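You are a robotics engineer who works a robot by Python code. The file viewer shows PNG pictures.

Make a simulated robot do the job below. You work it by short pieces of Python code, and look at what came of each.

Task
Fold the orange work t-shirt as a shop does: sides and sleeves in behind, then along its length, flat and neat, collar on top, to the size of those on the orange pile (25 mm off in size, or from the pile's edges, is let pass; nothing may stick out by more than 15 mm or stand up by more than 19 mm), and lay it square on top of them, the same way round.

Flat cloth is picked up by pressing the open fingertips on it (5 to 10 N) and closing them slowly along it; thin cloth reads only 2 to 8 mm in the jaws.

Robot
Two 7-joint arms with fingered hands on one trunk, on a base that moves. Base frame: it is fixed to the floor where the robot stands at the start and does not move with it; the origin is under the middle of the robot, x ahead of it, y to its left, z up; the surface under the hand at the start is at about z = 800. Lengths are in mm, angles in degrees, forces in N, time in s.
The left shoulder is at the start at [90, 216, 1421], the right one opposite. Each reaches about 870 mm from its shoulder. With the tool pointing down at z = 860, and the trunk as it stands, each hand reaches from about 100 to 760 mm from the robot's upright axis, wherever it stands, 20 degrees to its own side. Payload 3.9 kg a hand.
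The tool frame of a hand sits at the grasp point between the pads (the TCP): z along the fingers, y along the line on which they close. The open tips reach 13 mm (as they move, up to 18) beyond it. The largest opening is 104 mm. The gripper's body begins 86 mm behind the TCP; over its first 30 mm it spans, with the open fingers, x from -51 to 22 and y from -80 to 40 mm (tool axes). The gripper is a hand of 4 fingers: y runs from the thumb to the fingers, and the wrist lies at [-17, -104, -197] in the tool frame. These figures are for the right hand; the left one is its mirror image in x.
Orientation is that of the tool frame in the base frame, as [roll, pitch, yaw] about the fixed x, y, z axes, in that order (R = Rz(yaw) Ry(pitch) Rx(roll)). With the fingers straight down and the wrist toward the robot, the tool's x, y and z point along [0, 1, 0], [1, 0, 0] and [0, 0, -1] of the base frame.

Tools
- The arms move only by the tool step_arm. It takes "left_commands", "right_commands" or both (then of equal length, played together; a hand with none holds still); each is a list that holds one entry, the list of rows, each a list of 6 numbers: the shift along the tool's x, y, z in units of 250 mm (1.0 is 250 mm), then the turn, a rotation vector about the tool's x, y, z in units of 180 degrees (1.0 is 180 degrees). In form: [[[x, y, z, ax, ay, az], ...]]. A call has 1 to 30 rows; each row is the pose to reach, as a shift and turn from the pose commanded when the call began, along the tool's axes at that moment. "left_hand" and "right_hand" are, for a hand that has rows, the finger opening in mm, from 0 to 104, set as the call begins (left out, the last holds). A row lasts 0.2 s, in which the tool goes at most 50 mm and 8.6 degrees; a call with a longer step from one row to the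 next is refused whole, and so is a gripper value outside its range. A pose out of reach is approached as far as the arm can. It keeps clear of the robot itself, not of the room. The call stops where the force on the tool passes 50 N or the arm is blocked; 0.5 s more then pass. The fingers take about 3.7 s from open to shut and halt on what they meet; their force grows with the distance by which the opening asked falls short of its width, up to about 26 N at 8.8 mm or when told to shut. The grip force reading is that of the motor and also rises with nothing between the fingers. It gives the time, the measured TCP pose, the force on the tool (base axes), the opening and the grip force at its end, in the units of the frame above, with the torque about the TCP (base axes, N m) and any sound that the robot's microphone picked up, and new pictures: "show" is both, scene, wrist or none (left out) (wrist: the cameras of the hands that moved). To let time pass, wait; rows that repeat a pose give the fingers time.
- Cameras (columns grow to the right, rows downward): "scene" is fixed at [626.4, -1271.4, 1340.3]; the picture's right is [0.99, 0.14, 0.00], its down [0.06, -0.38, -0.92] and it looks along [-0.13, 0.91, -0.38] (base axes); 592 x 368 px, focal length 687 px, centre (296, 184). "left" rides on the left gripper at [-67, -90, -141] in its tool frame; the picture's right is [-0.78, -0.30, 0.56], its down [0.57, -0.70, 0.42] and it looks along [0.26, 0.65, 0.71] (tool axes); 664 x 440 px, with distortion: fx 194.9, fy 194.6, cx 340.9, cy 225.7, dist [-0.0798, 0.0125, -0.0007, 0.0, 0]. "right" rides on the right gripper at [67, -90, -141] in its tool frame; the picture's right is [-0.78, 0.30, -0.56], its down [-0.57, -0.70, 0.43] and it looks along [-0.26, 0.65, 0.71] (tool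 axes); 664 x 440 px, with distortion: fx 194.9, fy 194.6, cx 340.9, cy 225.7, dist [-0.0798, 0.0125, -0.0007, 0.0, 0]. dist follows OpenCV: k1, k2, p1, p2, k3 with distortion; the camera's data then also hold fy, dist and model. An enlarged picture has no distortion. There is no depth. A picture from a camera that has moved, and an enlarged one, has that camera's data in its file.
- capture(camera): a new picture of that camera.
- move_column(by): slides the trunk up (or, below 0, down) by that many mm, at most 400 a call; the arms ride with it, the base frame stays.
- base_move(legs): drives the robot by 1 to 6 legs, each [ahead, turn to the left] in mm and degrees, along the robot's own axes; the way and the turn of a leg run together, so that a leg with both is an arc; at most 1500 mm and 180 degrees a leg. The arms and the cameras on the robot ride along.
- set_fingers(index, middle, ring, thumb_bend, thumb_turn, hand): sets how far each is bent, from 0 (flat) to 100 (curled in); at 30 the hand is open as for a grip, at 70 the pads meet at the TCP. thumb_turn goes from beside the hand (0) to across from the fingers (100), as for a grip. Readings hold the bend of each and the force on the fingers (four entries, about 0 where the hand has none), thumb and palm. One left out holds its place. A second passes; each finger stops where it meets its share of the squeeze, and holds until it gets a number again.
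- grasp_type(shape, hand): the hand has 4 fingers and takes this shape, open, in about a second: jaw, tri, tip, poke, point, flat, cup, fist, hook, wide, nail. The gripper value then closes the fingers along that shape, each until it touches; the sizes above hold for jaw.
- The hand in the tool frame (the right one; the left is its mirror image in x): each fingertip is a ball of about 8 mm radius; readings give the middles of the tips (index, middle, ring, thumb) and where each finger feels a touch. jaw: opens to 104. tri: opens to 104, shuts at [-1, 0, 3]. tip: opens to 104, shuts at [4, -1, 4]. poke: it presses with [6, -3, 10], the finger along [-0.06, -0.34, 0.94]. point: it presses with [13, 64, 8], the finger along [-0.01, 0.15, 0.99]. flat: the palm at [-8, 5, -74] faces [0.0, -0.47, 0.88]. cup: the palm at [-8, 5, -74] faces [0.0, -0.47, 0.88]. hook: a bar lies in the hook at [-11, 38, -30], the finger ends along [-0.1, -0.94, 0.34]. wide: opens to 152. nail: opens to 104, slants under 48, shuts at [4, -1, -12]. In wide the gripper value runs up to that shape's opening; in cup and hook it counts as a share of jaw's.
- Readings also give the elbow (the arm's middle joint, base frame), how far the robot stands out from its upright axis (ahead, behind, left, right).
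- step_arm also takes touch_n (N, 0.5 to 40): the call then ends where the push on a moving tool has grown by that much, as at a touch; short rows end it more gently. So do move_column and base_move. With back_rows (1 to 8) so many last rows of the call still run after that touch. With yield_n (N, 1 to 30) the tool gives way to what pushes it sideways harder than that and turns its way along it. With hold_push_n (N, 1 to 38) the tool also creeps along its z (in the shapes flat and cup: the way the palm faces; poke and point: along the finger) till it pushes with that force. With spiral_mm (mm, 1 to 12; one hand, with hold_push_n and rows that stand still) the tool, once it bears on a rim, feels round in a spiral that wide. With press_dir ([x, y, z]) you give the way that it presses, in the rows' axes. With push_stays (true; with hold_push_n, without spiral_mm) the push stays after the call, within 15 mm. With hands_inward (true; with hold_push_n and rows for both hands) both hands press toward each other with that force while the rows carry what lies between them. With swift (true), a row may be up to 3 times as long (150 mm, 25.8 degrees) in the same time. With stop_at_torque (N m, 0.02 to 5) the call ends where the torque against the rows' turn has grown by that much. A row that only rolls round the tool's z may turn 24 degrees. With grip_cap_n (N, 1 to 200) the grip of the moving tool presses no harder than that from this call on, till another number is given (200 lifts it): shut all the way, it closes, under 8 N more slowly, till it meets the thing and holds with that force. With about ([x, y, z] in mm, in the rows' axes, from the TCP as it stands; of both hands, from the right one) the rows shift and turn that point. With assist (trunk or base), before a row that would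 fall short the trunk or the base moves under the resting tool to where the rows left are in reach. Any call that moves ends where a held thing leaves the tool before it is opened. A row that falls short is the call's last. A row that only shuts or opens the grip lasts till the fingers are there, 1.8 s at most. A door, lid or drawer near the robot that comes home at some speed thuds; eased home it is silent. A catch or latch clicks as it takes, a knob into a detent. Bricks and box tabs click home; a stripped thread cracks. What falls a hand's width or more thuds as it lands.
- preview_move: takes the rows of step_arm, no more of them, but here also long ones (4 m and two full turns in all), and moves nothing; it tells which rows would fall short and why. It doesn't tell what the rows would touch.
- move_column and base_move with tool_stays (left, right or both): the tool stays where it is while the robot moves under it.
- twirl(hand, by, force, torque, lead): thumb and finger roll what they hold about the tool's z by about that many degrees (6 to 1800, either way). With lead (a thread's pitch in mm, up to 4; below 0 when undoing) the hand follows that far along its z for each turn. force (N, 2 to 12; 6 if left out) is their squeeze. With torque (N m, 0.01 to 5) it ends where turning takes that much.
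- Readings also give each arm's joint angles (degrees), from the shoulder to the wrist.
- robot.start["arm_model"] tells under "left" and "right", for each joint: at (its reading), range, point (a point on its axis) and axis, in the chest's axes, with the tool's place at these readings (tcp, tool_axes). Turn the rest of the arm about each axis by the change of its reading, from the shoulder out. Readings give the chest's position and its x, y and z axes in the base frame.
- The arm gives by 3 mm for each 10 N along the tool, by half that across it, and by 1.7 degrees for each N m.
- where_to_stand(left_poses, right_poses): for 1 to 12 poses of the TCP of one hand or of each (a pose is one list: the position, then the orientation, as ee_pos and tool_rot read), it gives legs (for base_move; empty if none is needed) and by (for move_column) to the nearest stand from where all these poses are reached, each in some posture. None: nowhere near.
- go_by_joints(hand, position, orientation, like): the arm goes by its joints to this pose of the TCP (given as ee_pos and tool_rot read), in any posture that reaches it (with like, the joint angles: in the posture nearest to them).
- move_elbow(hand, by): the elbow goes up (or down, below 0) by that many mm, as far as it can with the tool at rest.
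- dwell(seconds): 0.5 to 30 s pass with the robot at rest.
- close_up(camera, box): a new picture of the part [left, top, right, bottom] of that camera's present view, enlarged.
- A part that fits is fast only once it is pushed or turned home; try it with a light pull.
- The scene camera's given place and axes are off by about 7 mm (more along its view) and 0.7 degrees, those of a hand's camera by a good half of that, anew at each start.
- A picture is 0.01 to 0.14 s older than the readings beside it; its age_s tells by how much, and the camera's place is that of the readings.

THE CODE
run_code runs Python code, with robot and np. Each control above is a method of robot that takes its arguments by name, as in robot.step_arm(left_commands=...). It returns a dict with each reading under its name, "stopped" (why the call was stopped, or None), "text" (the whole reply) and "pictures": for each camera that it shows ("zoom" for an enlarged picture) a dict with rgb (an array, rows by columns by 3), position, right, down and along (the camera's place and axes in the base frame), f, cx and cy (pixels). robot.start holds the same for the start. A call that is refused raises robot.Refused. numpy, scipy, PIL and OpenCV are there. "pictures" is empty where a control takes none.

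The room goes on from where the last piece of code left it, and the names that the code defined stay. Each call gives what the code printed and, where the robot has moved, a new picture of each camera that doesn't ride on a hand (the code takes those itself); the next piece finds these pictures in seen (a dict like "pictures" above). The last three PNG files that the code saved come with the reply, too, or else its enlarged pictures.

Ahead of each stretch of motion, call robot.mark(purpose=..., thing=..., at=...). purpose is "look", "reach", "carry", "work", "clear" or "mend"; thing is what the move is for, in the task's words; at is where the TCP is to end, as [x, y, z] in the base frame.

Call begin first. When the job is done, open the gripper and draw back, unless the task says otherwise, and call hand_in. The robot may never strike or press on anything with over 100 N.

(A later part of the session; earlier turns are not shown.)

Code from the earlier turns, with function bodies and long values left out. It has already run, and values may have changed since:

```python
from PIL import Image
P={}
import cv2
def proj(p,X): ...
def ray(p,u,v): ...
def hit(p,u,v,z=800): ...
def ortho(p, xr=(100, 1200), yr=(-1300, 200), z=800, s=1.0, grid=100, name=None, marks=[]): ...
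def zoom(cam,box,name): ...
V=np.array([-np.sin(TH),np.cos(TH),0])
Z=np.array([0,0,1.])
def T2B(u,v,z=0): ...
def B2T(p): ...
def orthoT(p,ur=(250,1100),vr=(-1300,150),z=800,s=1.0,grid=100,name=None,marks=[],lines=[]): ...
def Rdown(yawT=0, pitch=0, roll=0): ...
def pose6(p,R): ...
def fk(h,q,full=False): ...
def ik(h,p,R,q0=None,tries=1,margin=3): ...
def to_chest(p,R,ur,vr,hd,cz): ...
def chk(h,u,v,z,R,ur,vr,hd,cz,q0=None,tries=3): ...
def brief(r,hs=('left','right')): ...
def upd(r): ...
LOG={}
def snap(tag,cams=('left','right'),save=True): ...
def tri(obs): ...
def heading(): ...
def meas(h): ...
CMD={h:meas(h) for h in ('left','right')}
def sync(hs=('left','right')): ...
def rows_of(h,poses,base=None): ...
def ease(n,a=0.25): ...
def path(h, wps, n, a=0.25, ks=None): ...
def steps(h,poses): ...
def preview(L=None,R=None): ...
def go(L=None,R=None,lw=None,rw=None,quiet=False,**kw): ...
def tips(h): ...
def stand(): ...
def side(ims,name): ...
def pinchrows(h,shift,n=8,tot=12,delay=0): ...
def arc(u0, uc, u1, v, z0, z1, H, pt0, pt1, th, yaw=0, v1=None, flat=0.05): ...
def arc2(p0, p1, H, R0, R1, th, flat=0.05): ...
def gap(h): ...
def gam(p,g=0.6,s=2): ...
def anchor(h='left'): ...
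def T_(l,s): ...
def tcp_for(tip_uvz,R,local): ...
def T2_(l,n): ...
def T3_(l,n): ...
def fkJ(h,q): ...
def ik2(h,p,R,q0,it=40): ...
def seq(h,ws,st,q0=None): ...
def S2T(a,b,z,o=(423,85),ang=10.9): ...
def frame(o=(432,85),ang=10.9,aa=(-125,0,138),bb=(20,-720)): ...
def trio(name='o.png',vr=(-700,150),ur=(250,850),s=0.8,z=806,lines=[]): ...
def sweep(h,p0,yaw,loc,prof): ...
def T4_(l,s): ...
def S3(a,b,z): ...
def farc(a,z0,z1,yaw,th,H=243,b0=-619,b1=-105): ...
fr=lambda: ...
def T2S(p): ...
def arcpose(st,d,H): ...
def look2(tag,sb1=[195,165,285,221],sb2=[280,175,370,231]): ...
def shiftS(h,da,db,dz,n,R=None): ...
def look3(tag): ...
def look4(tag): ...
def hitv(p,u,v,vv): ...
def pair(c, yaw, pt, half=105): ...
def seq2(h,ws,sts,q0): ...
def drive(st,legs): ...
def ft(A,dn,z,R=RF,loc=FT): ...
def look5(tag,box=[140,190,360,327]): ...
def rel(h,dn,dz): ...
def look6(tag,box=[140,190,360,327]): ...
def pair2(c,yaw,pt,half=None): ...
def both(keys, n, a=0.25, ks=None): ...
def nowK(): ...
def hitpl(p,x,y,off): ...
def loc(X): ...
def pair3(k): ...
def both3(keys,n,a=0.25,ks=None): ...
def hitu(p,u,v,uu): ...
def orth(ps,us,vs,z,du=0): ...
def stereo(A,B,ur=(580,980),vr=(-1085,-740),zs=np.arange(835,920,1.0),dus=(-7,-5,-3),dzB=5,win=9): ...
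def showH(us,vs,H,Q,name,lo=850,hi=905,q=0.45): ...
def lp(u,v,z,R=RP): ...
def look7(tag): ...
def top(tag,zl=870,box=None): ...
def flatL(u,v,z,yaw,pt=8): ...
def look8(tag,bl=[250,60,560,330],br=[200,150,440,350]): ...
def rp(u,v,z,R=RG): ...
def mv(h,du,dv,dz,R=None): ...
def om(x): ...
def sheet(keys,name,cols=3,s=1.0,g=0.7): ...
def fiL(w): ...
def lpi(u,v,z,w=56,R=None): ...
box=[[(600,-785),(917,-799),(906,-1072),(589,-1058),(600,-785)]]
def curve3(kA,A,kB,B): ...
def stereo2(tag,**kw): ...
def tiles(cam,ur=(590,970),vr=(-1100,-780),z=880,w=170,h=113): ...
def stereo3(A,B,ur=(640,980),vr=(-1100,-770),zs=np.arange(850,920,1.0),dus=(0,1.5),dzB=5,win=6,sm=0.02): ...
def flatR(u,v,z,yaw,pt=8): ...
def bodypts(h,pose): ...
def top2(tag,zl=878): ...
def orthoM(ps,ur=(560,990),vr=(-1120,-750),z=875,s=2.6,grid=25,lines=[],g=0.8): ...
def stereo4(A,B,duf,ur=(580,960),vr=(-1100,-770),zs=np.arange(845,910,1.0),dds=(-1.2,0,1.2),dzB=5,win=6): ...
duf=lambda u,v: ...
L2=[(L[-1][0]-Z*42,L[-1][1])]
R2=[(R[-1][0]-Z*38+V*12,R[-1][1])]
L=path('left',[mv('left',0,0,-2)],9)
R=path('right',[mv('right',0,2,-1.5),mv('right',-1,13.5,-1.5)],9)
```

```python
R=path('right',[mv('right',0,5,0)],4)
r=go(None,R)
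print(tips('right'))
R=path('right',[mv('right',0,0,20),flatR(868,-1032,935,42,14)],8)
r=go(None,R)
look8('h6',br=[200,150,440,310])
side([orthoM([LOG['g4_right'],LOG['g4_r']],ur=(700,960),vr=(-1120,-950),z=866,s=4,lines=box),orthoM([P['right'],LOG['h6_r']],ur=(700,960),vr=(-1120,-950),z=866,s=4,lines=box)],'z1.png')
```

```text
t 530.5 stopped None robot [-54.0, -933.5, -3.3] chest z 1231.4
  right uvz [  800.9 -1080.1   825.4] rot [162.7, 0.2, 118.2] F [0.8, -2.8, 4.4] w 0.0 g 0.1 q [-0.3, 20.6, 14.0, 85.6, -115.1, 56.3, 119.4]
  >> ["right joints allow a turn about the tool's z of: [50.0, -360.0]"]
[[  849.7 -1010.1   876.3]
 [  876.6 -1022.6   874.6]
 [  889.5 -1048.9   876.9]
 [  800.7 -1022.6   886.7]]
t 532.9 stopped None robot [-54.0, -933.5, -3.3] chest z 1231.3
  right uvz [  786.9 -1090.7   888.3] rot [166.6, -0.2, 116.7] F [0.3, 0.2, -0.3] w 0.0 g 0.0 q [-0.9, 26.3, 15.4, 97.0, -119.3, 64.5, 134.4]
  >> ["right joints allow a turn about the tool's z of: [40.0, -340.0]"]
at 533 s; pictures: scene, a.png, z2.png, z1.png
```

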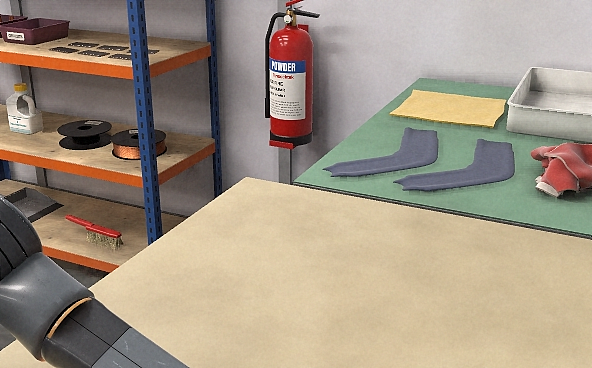

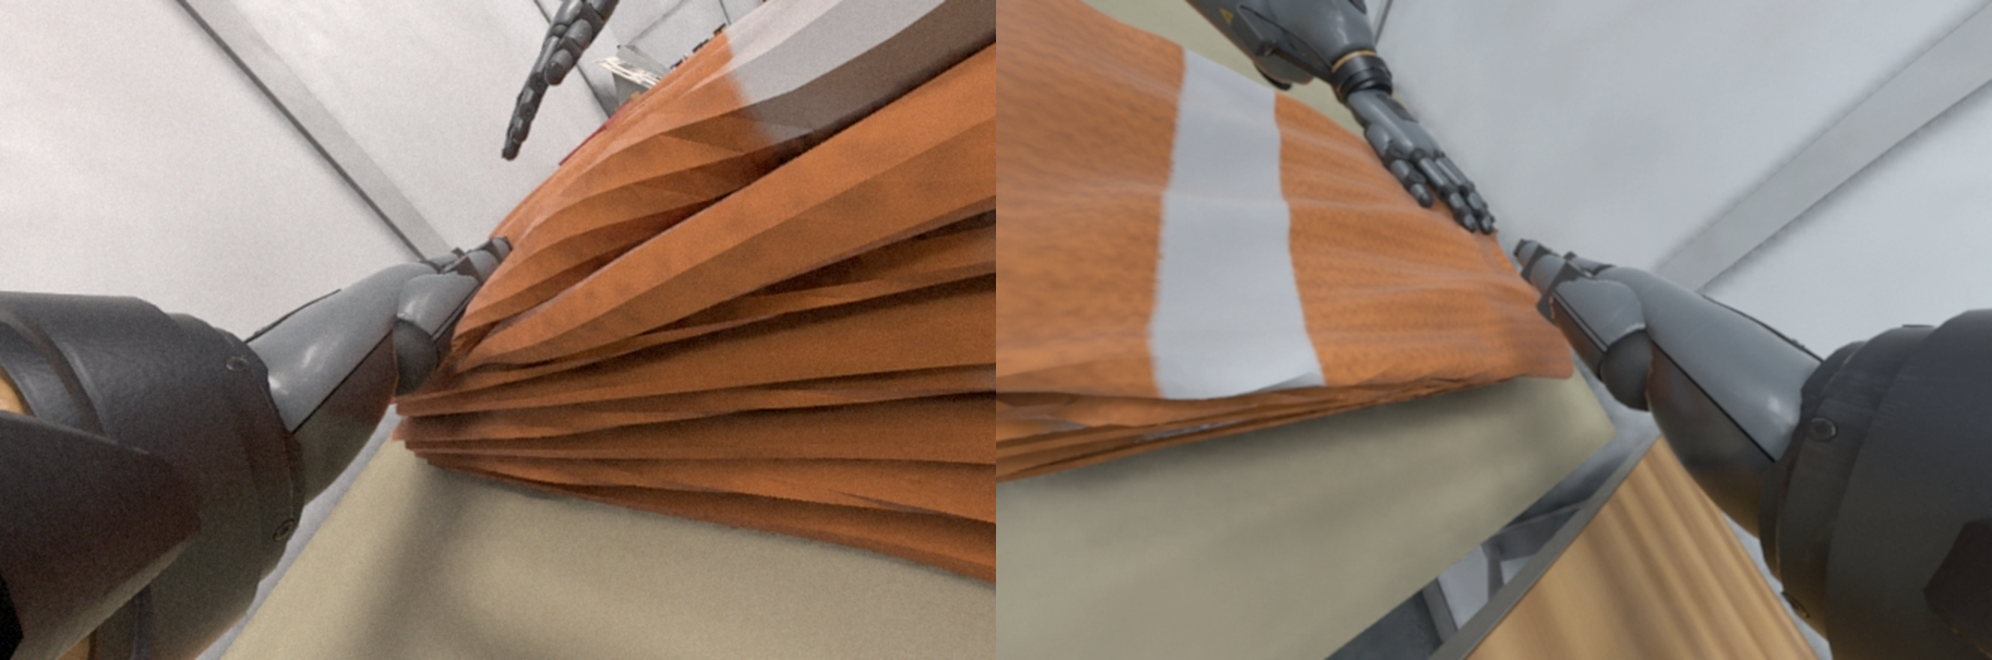

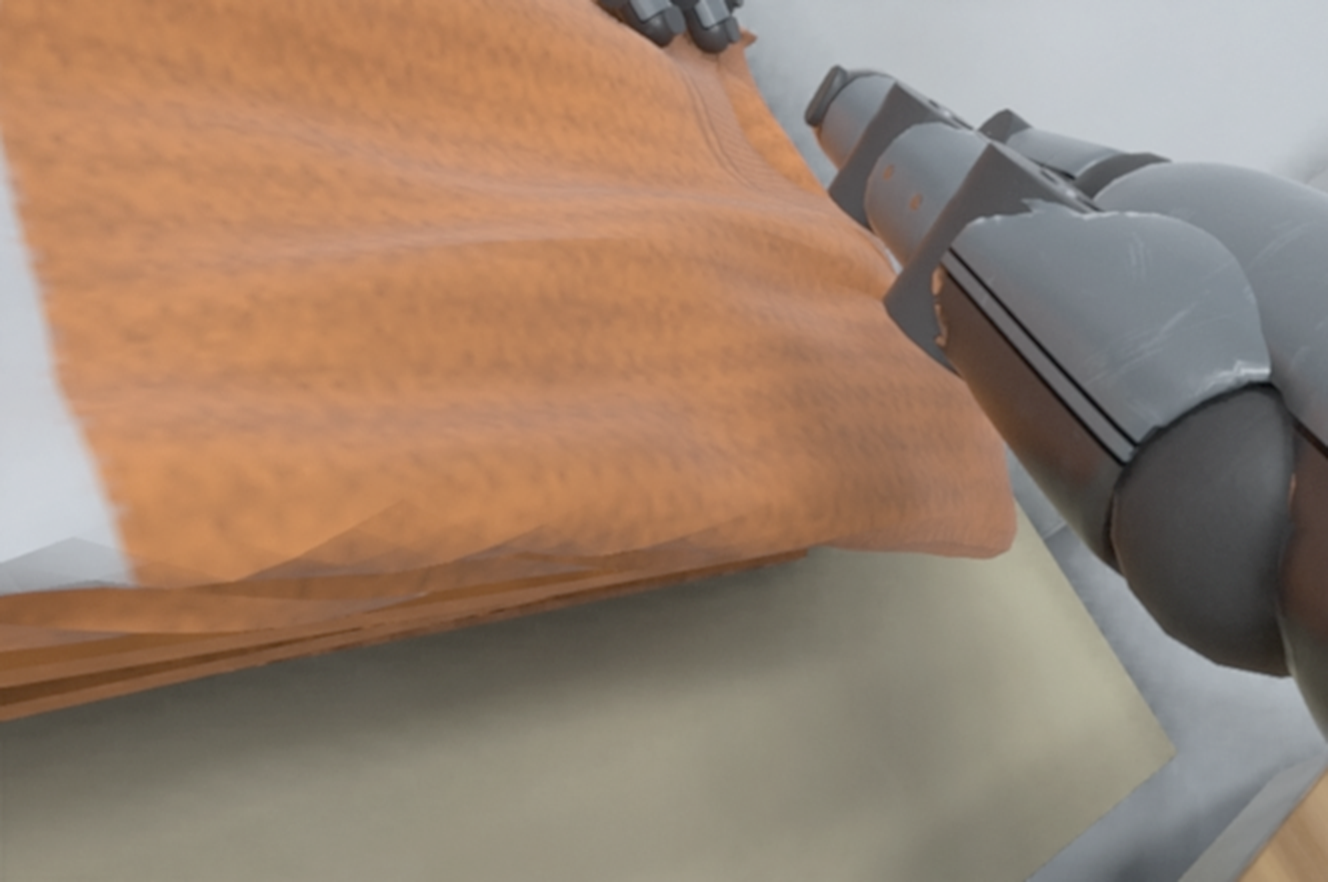

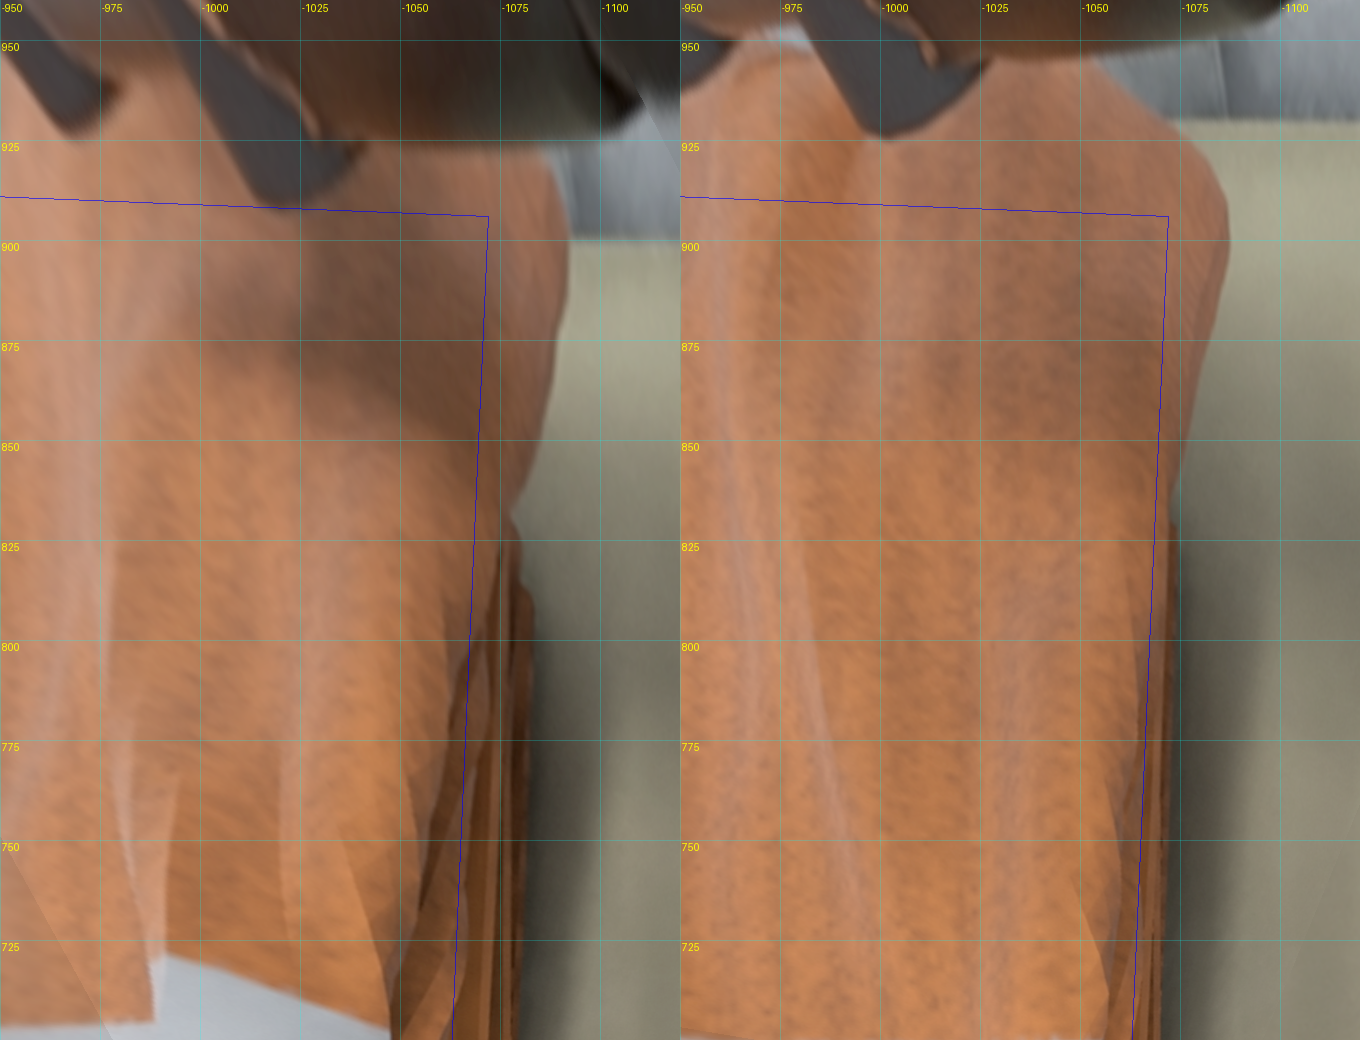

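```python
robot.mark(purpose='clear',thing='orange work t-shirt',at=list(map(float,T2B(800,-738,1005))))
L=path('left',[mv('left',0,0,35),((805,-738,1000),Rdown(-13,0))],13)
R=path('right',[((800,-1122,1005),Rdown(13,0))],13)
preview(L,R); print(bodypts('left',L[-1]),bodypts('right',R[-1]))
```

```text
L steps [25.3  5.8]
R steps [12.2  3.3]
every row is in reach
left fingertips at the last pose, as now bent (base frame): [[655.0, -987.0, 1022.0], [677.0, -966.0, 1018.0], [683.0, -938.0, 1022.0], [608.0, -989.0, 1044.0]]
right fingertips at the last pose, as now bent (base frame): [[570.0, -1280.0, 1026.0], [578.0, -1309.0, 1021.0], [570.0, -1337.0, 1026.0], [532.0, -1255.0, 1049.0]]
{'cam': array([ 702., -783., 1141.]), 'wrist': array([ 707., -698., 1197.]), 'idx': array([ 895., -778., 1019.]), 'mid': array([ 911., -751., 1019.]), 'ring': array([ 908., -721., 1019.]), 'thumb': array([ 849., -792., 1040.])} {'cam': array([  697., -1077.,  1146.]), 'wrist': array([  702., -1162.,  1202.]), 'idx': array([  890., -1082.,  1024.]), 'mid': array([  906., -1109.,  1024.]), 'ring': array([  903., -1139.,  1024.]), 'thumb': array([  844., -1068.,  1045.])}
at 533 s; pictures: scene
```

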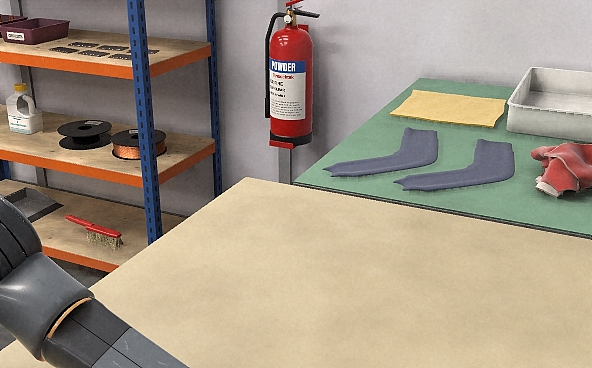

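```python
L=path('left',[mv('left',0,0,35),((830,-722,1005),Rdown(-10,-2))],14)
R=path('right',[((830,-1120,1010),Rdown(10,-2))],14)
r=go(L,R)
top2('h7',zl=875)
side([orthoM(LOG['h7_TA'],z=868,lines=box,ur=(620,990)),orthoM(LOG['h7_TB'],z=873,lines=box,ur=(620,990))],'o.png')
us,vs,H,Q=stereo4(LOG['h7_TA'],LOG['h7_TB'],lambda u,v:0.5+0*u,ur=(620,960),dds=(-1.5,0,1.5))
showH(us,vs,H,Q,'z1.png',lo=860,hi=900,q=0.2)
```

```text
t 536.4 stopped None robot [-54.0, -933.5, -3.3] chest z 1232.0
  left uvz [ 829.7 -722.6 1002.1] rot [-178.1, -0.3, 64.4] F [0.3, -0.6, -0.1] w 0.0 g 0.1 q [42.2, 7.4, -0.5, 82.3, -163.3, 87.5, 172.6]
  right uvz [  830.9 -1119.4  1007.7] rot [-177.8, 0.4, 84.6] F [0.2, 1.5, 0.5] w 0.0 g 0.1 q [21.2, 24.3, 22.0, 103.3, -156.2, 96.4, 172.6]
  >> ["left joints allow a turn about the tool's z of: [80.0, 0.0]", "right joints allow a turn about the tool's z of: [0.0, -360.0]"]
[ 732. -773. 1145.] [  736. -1068.  1151.]
[[ 1.3  1.1  1.4  1.1]
 [ 1.5  0.9  0.3  0. ]
 [ 0.3 -0.1 -0.2 -0.2]
 [-0.8 -0.6 -0.7 -1.4]
 [-1.5 -1.5 -1.5 -1.5]]
at 536 s; pictures: scene, a.png, o.png, z1.png
```

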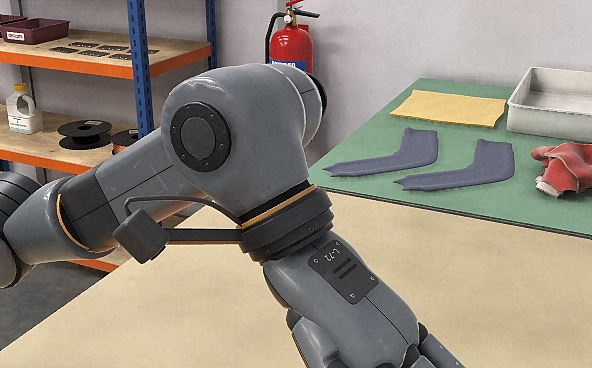

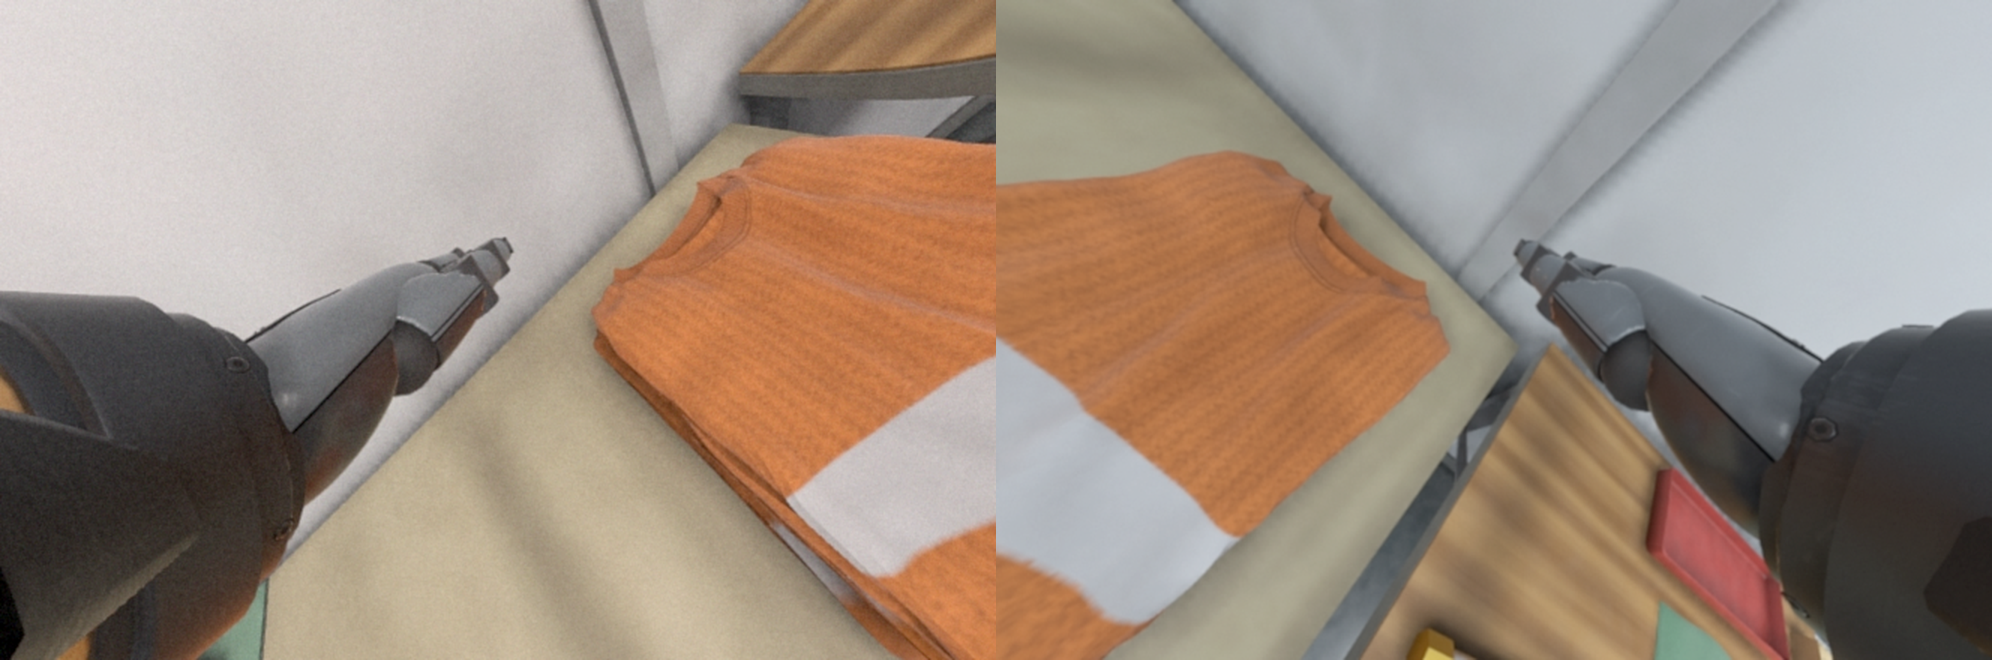

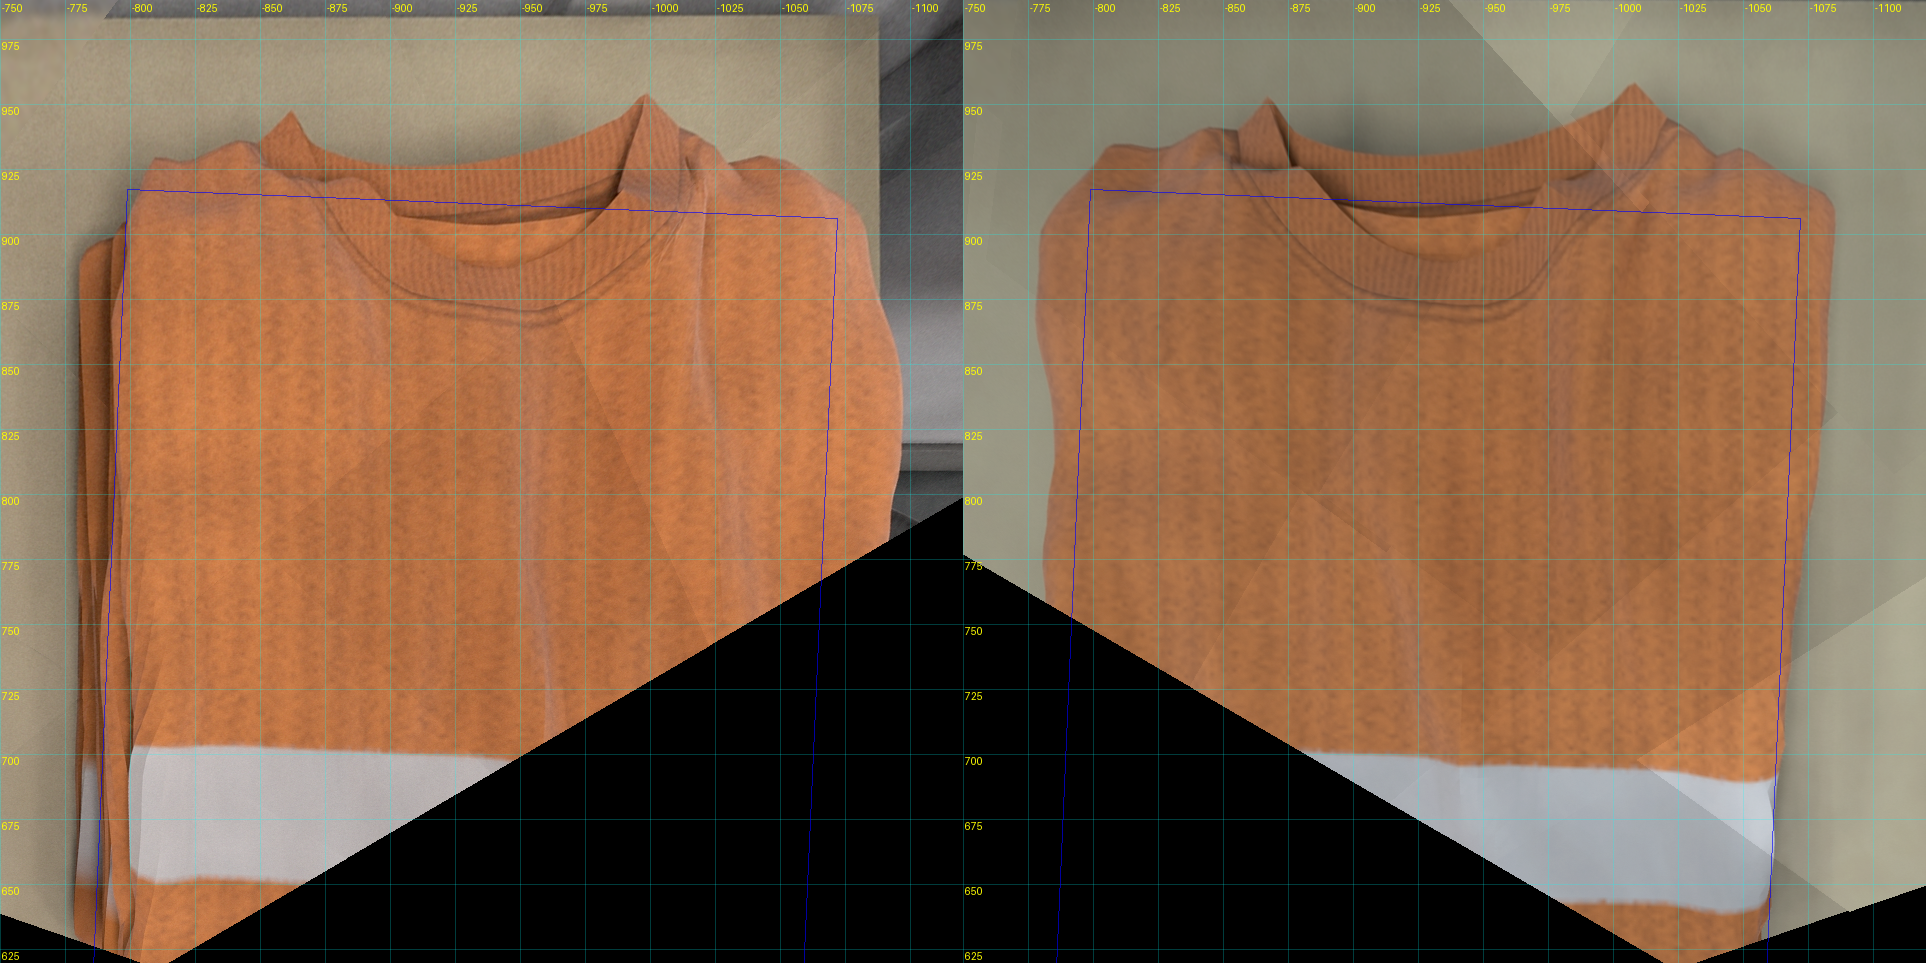

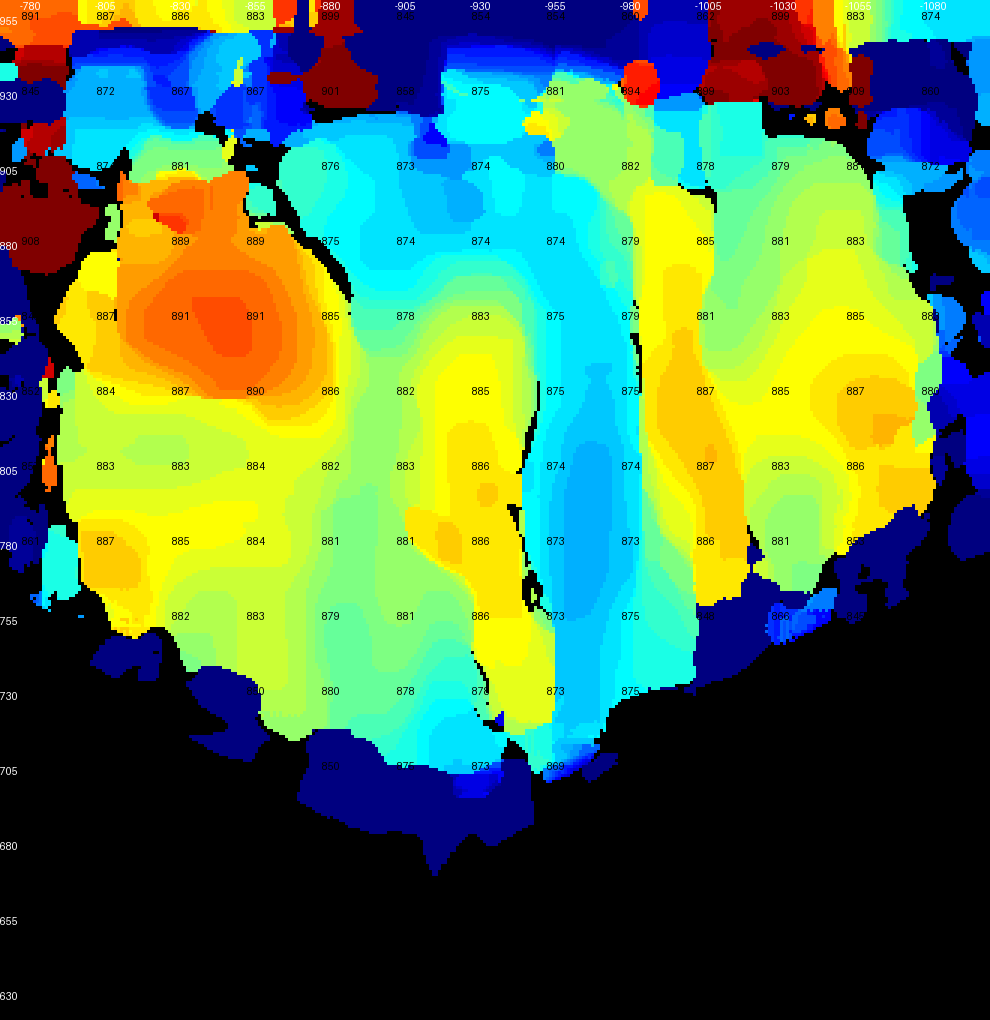

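```python
def shifted(p,dz):
    q=dict(p); q['position']=p['position']+Z*dz; return q
a=zoom('left',[470,65,510,100],'z.png'); b=zoom('right',[325,215,365,250],'z.png')
side([gam(a,0.8,1),gam(b,0.8,1)],'z1.png'); LOG['h7_a']=a; LOG['h7_b']=b
c=zoom('left',[385,170,500,290],'z.png'); d=zoom('right',[100,85,230,175],'z.png')
def enh(p,lo=5,hi=99):
    x=p['rgb'].astype(np.float32); g=cv2.GaussianBlur(x[...,0],(0,0),2.5); m=x[...,0]-x[...,2]>60; l,h=np.percentile(g[m],[lo,hi])
    return Image.fromarray((np.clip((g-l)/(h-l),0,1)*255).astype(np.uint8)).convert('RGB')
side([gam(c,0.8,1.4),gam(d,0.8,1.4)],'z2.png')
side([enh(c).resize((930,616)),enh(d).resize((930,616))],'a.png')
```

```text
at 536 s; pictures: z.png, z2.png, a.png
```

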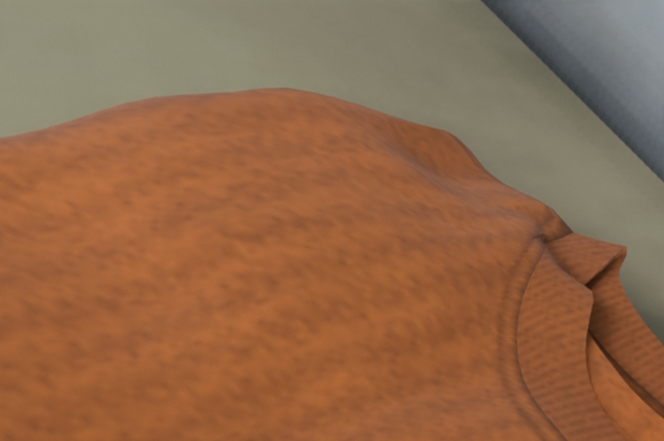

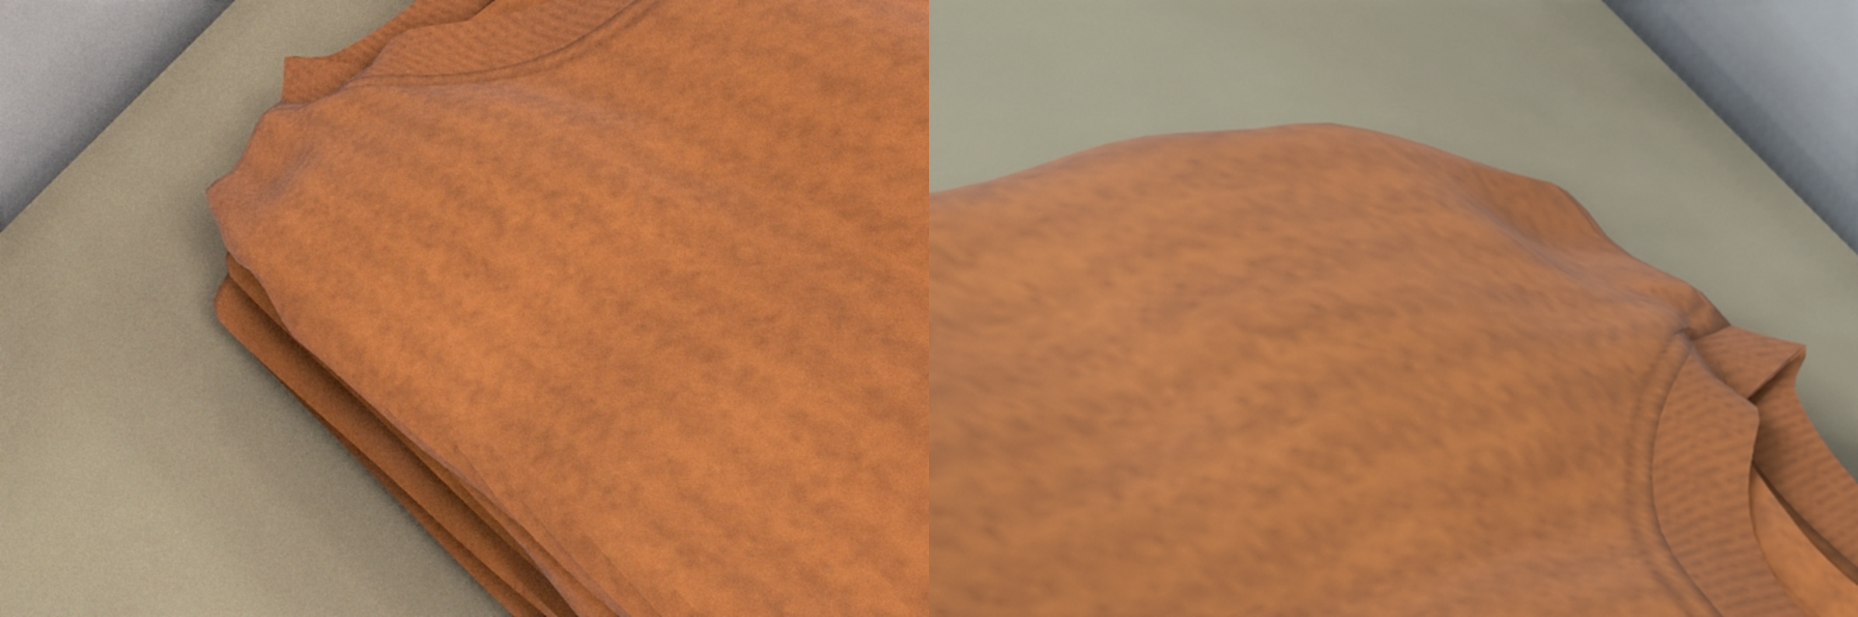

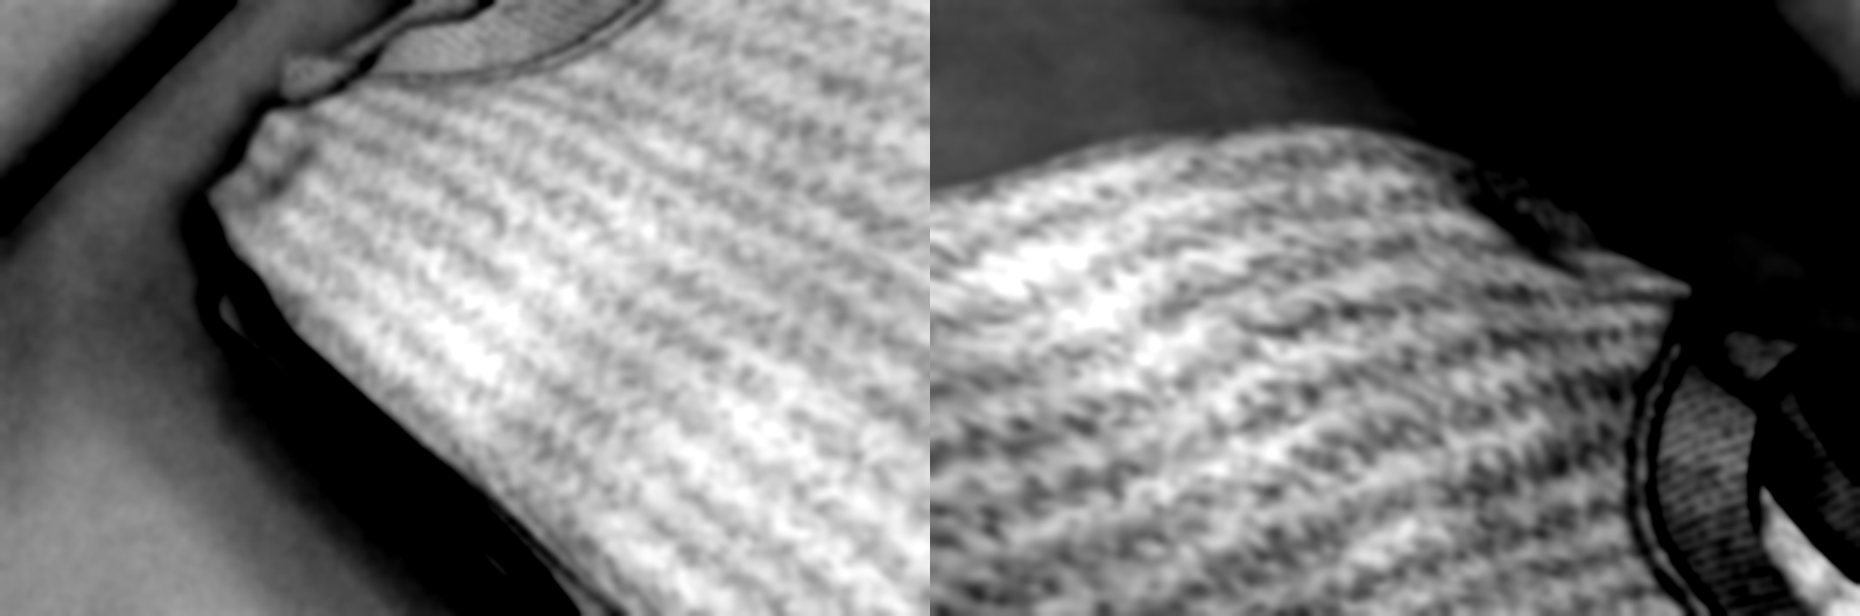

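```python
side([gam(LOG['h7_a'],0.8,1.4),gam(LOG['h7_b'],0.8,1.4)],'z1.png')
print(LOG['h7_a']['rgb'].shape)
print(tri([(P['left'],733/1.5,124/1.5),(shifted(P['right'],-5),(1515-996)/1.5,349/1.5)]))
# collar tips
print(tri([(P['left'],697/1.5,181/1.5),(shifted(P['right'],-5),(1424-996)/1.5,282/1.5)]))
print(tri([(P['left'],616/1.5,269/1.5),(shifted(P['right'],-5),(1330-996)/1.5,198/1.5)]))
```

```text
(441, 664, 3)
(array([ 1039.1, -1163. ,   800.7]), [0.5, 0.5])
(array([  961.7, -1005.8,   860.1]), [0.4, 0.4])
(array([ 951.5, -864.9,  861.9]), [1.2, 1.2])
at 536 s; pictures: z1.png
```

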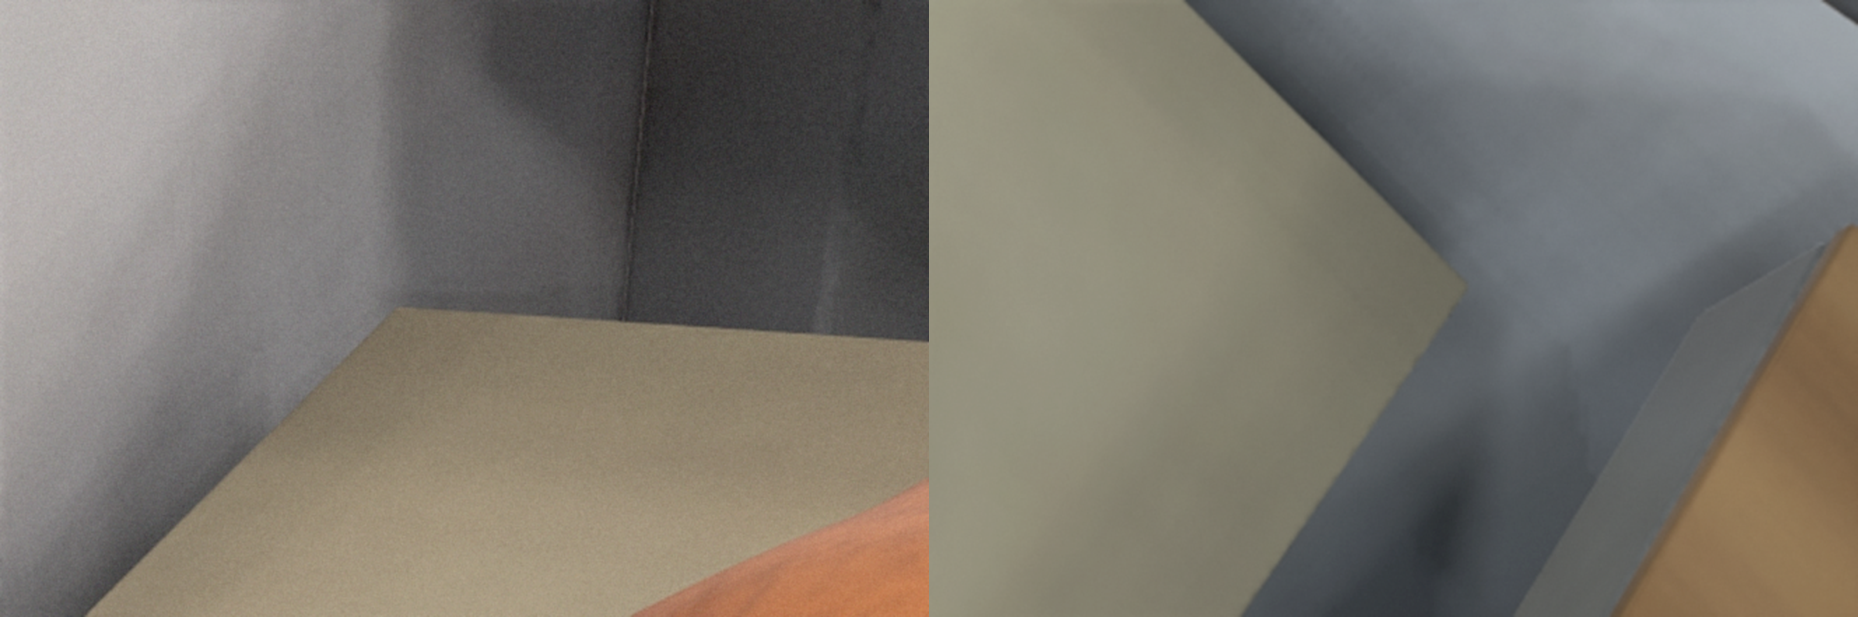

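```python
YP,PP=80,-20
R=path('right',[flatR(835,-1108,935,60,-14),flatR(815,-1098,870,YP,PP),flatR(815,-1092,828,YP,PP)],18)
preview(None,R)
for i in (6,9,12,14,17): print(i,bodypts('right',R[i]))
R2=[(R[-1][0]+V*25,R[-1][1])]
preview(None,R+R2)
```

```text
R steps [18.9  5.9]
every row is in reach
right fingertips at the last pose, as now bent (base frame): [[466.0, -1265.0, 834.0], [494.0, -1271.0, 826.0], [517.0, -1288.0, 832.0], [432.0, -1281.0, 869.0]]
6 {'cam': array([  685., -1158.,  1133.]), 'wrist': array([  731., -1227.,  1192.]), 'idx': array([  849., -1098.,   986.]), 'mid': array([  874., -1116.,   985.]), 'ring': array([  884., -1145.,   987.]), 'thumb': array([  803., -1101.,  1012.])}
9 {'cam': array([  683., -1198.,  1109.]), 'wrist': array([  750., -1248.,  1168.]), 'idx': array([  814., -1100.,   949.]), 'mid': array([  843., -1111.,   948.]), 'ring': array([  861., -1135.,   950.]), 'thumb': array([  773., -1116.,   979.])}
12 {'cam': array([  702., -1220.,  1078.]), 'wrist': array([  782., -1243.,  1136.]), 'idx': array([  793., -1101.,   905.]), 'mid': array([  824., -1102.,   903.]), 'ring': array([  849., -1120.,   906.]), 'thumb': array([  759., -1125.,   938.])}
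14 {'cam': array([  714., -1224.,  1045.]), 'wrist': array([  798., -1233.,  1103.]), 'idx': array([  784., -1101.,   867.]), 'mid': array([  815., -1098.,   864.]), 'ring': array([  842., -1112.,   867.]), 'thumb': array([  755., -1128.,   901.])}
17 {'cam': array([  713., -1219.,  1010.]), 'wrist': array([  797., -1227.,  1067.]), 'idx': array([  784., -1095.,   831.]), 'mid': array([  815., -1092.,   828.]), 'ring': array([  842., -1106.,   831.]), 'thumb': array([  755., -1123.,   865.])}
R steps [25.   5.9]
every row is in reach
right fingertips at the last pose, as now bent (base frame): [[472.0, -1241.0, 834.0], [501.0, -1246.0, 825.0], [524.0, -1264.0, 832.0], [439.0, -1257.0, 869.0]]
at 536 s; pictures: scene
```

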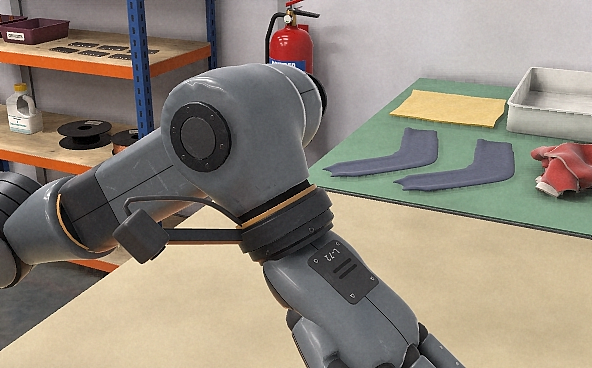

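```python
robot.mark(purpose='mend',thing='orange pile: push it straight again',at=list(map(float,T2B(*flatR(815,-1068,828,YP,PP)[0]))))
R=path('right',[flatR(835,-1112,935,60,-14),flatR(815,-1104,870,YP,PP),flatR(815,-1092,828,YP,PP)],17)
r=go(None,R)
print(tips('right'))
snap('h8',save=False)
R=path('right',[mv('right',0,17,0)],10,a=0.1)
r=go(None,R,touch_n=4)
print(tips('right'))
look8('h9',bl=[380,170,664,440],br=[170,100,470,300])
def shiftmap(A,B,z=878,pts=((900,-830),(900,-1020),(720,-830),(780,-950))):
    out=[]
    for (u,v) in pts:
        us=np.arange(u+35,u-35,-.5); vs=np.arange(v+35,v-35,-.5)
        a,_=orth(A,us,vs,z); b,_=orth(B,us,vs,z); f=lambda x:cv2.GaussianBlur(x,(0,0),2)-cv2.GaussianBlur(x,(0,0),8)
        a=f(a); b=f(b); m=40
        c=cv2.matchTemplate(b,a[m:-m,m:-m],cv2.TM_CCOEFF_NORMED); i,j=np.unravel_index(c.argmax(),c.shape)
        out.append(((u,v),-(i-m)*.5,-(j-m)*.5,round(float(c.max()),2)))
    return out
LOG['h9_TA']=tiles('left'); print(shiftmap(LOG['h7_TA'],LOG['h9_TA']))
```

```text
t 540.1 stopped None robot [-54.0, -933.5, -3.3] chest z 1232.2
  right uvz [  785.1 -1195.6   844.2] rot [-159.6, -0.4, 154.7] F [-0.2, 1.9, 1.1] w 0.0 g 0.1 q [17.9, 39.9, 6.5, 71.2, -127.4, 93.4, 101.6]
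  >> ["right joints allow a turn about the tool's z of: [70.0, -310.0]"]
[[  785.2 -1096.9   833.5]
 [  813.5 -1094.2   825.2]
 [  840.8 -1105.3   831.9]
 [  756.1 -1120.7   868.9]]
t 542.5 stopped None robot [-54.0, -933.5, -3.3] chest z 1231.7
  right uvz [  785.5 -1178.5   844.9] rot [-159.7, -0.3, 154.7] F [0.0, 1.9, 1.2] w 0.0 g 0.2 q [18.4, 38.2, 6.3, 72.6, -128.9, 93.9, 103.2]
  >> ["right joints allow a turn about the tool's z of: [60.0, -310.0]"]
[[  785.6 -1079.7   834.4]
 [  813.9 -1077.1   826.1]
 [  841.2 -1088.1   832.8]
 [  756.4 -1103.6   869.7]]
[((900, -830), np.float64(0.0), np.float64(0.0), 0.97), ((900, -1020), np.float64(0.0), np.float64(0.0), 0.98), ((720, -830), np.float64(0.0), np.float64(0.0), 0.99), ((780, -950), np.float64(0.0), np.float64(0.0), 0.96)]
at 543 s; pictures: scene, a.png, z1.png, z2.png
```

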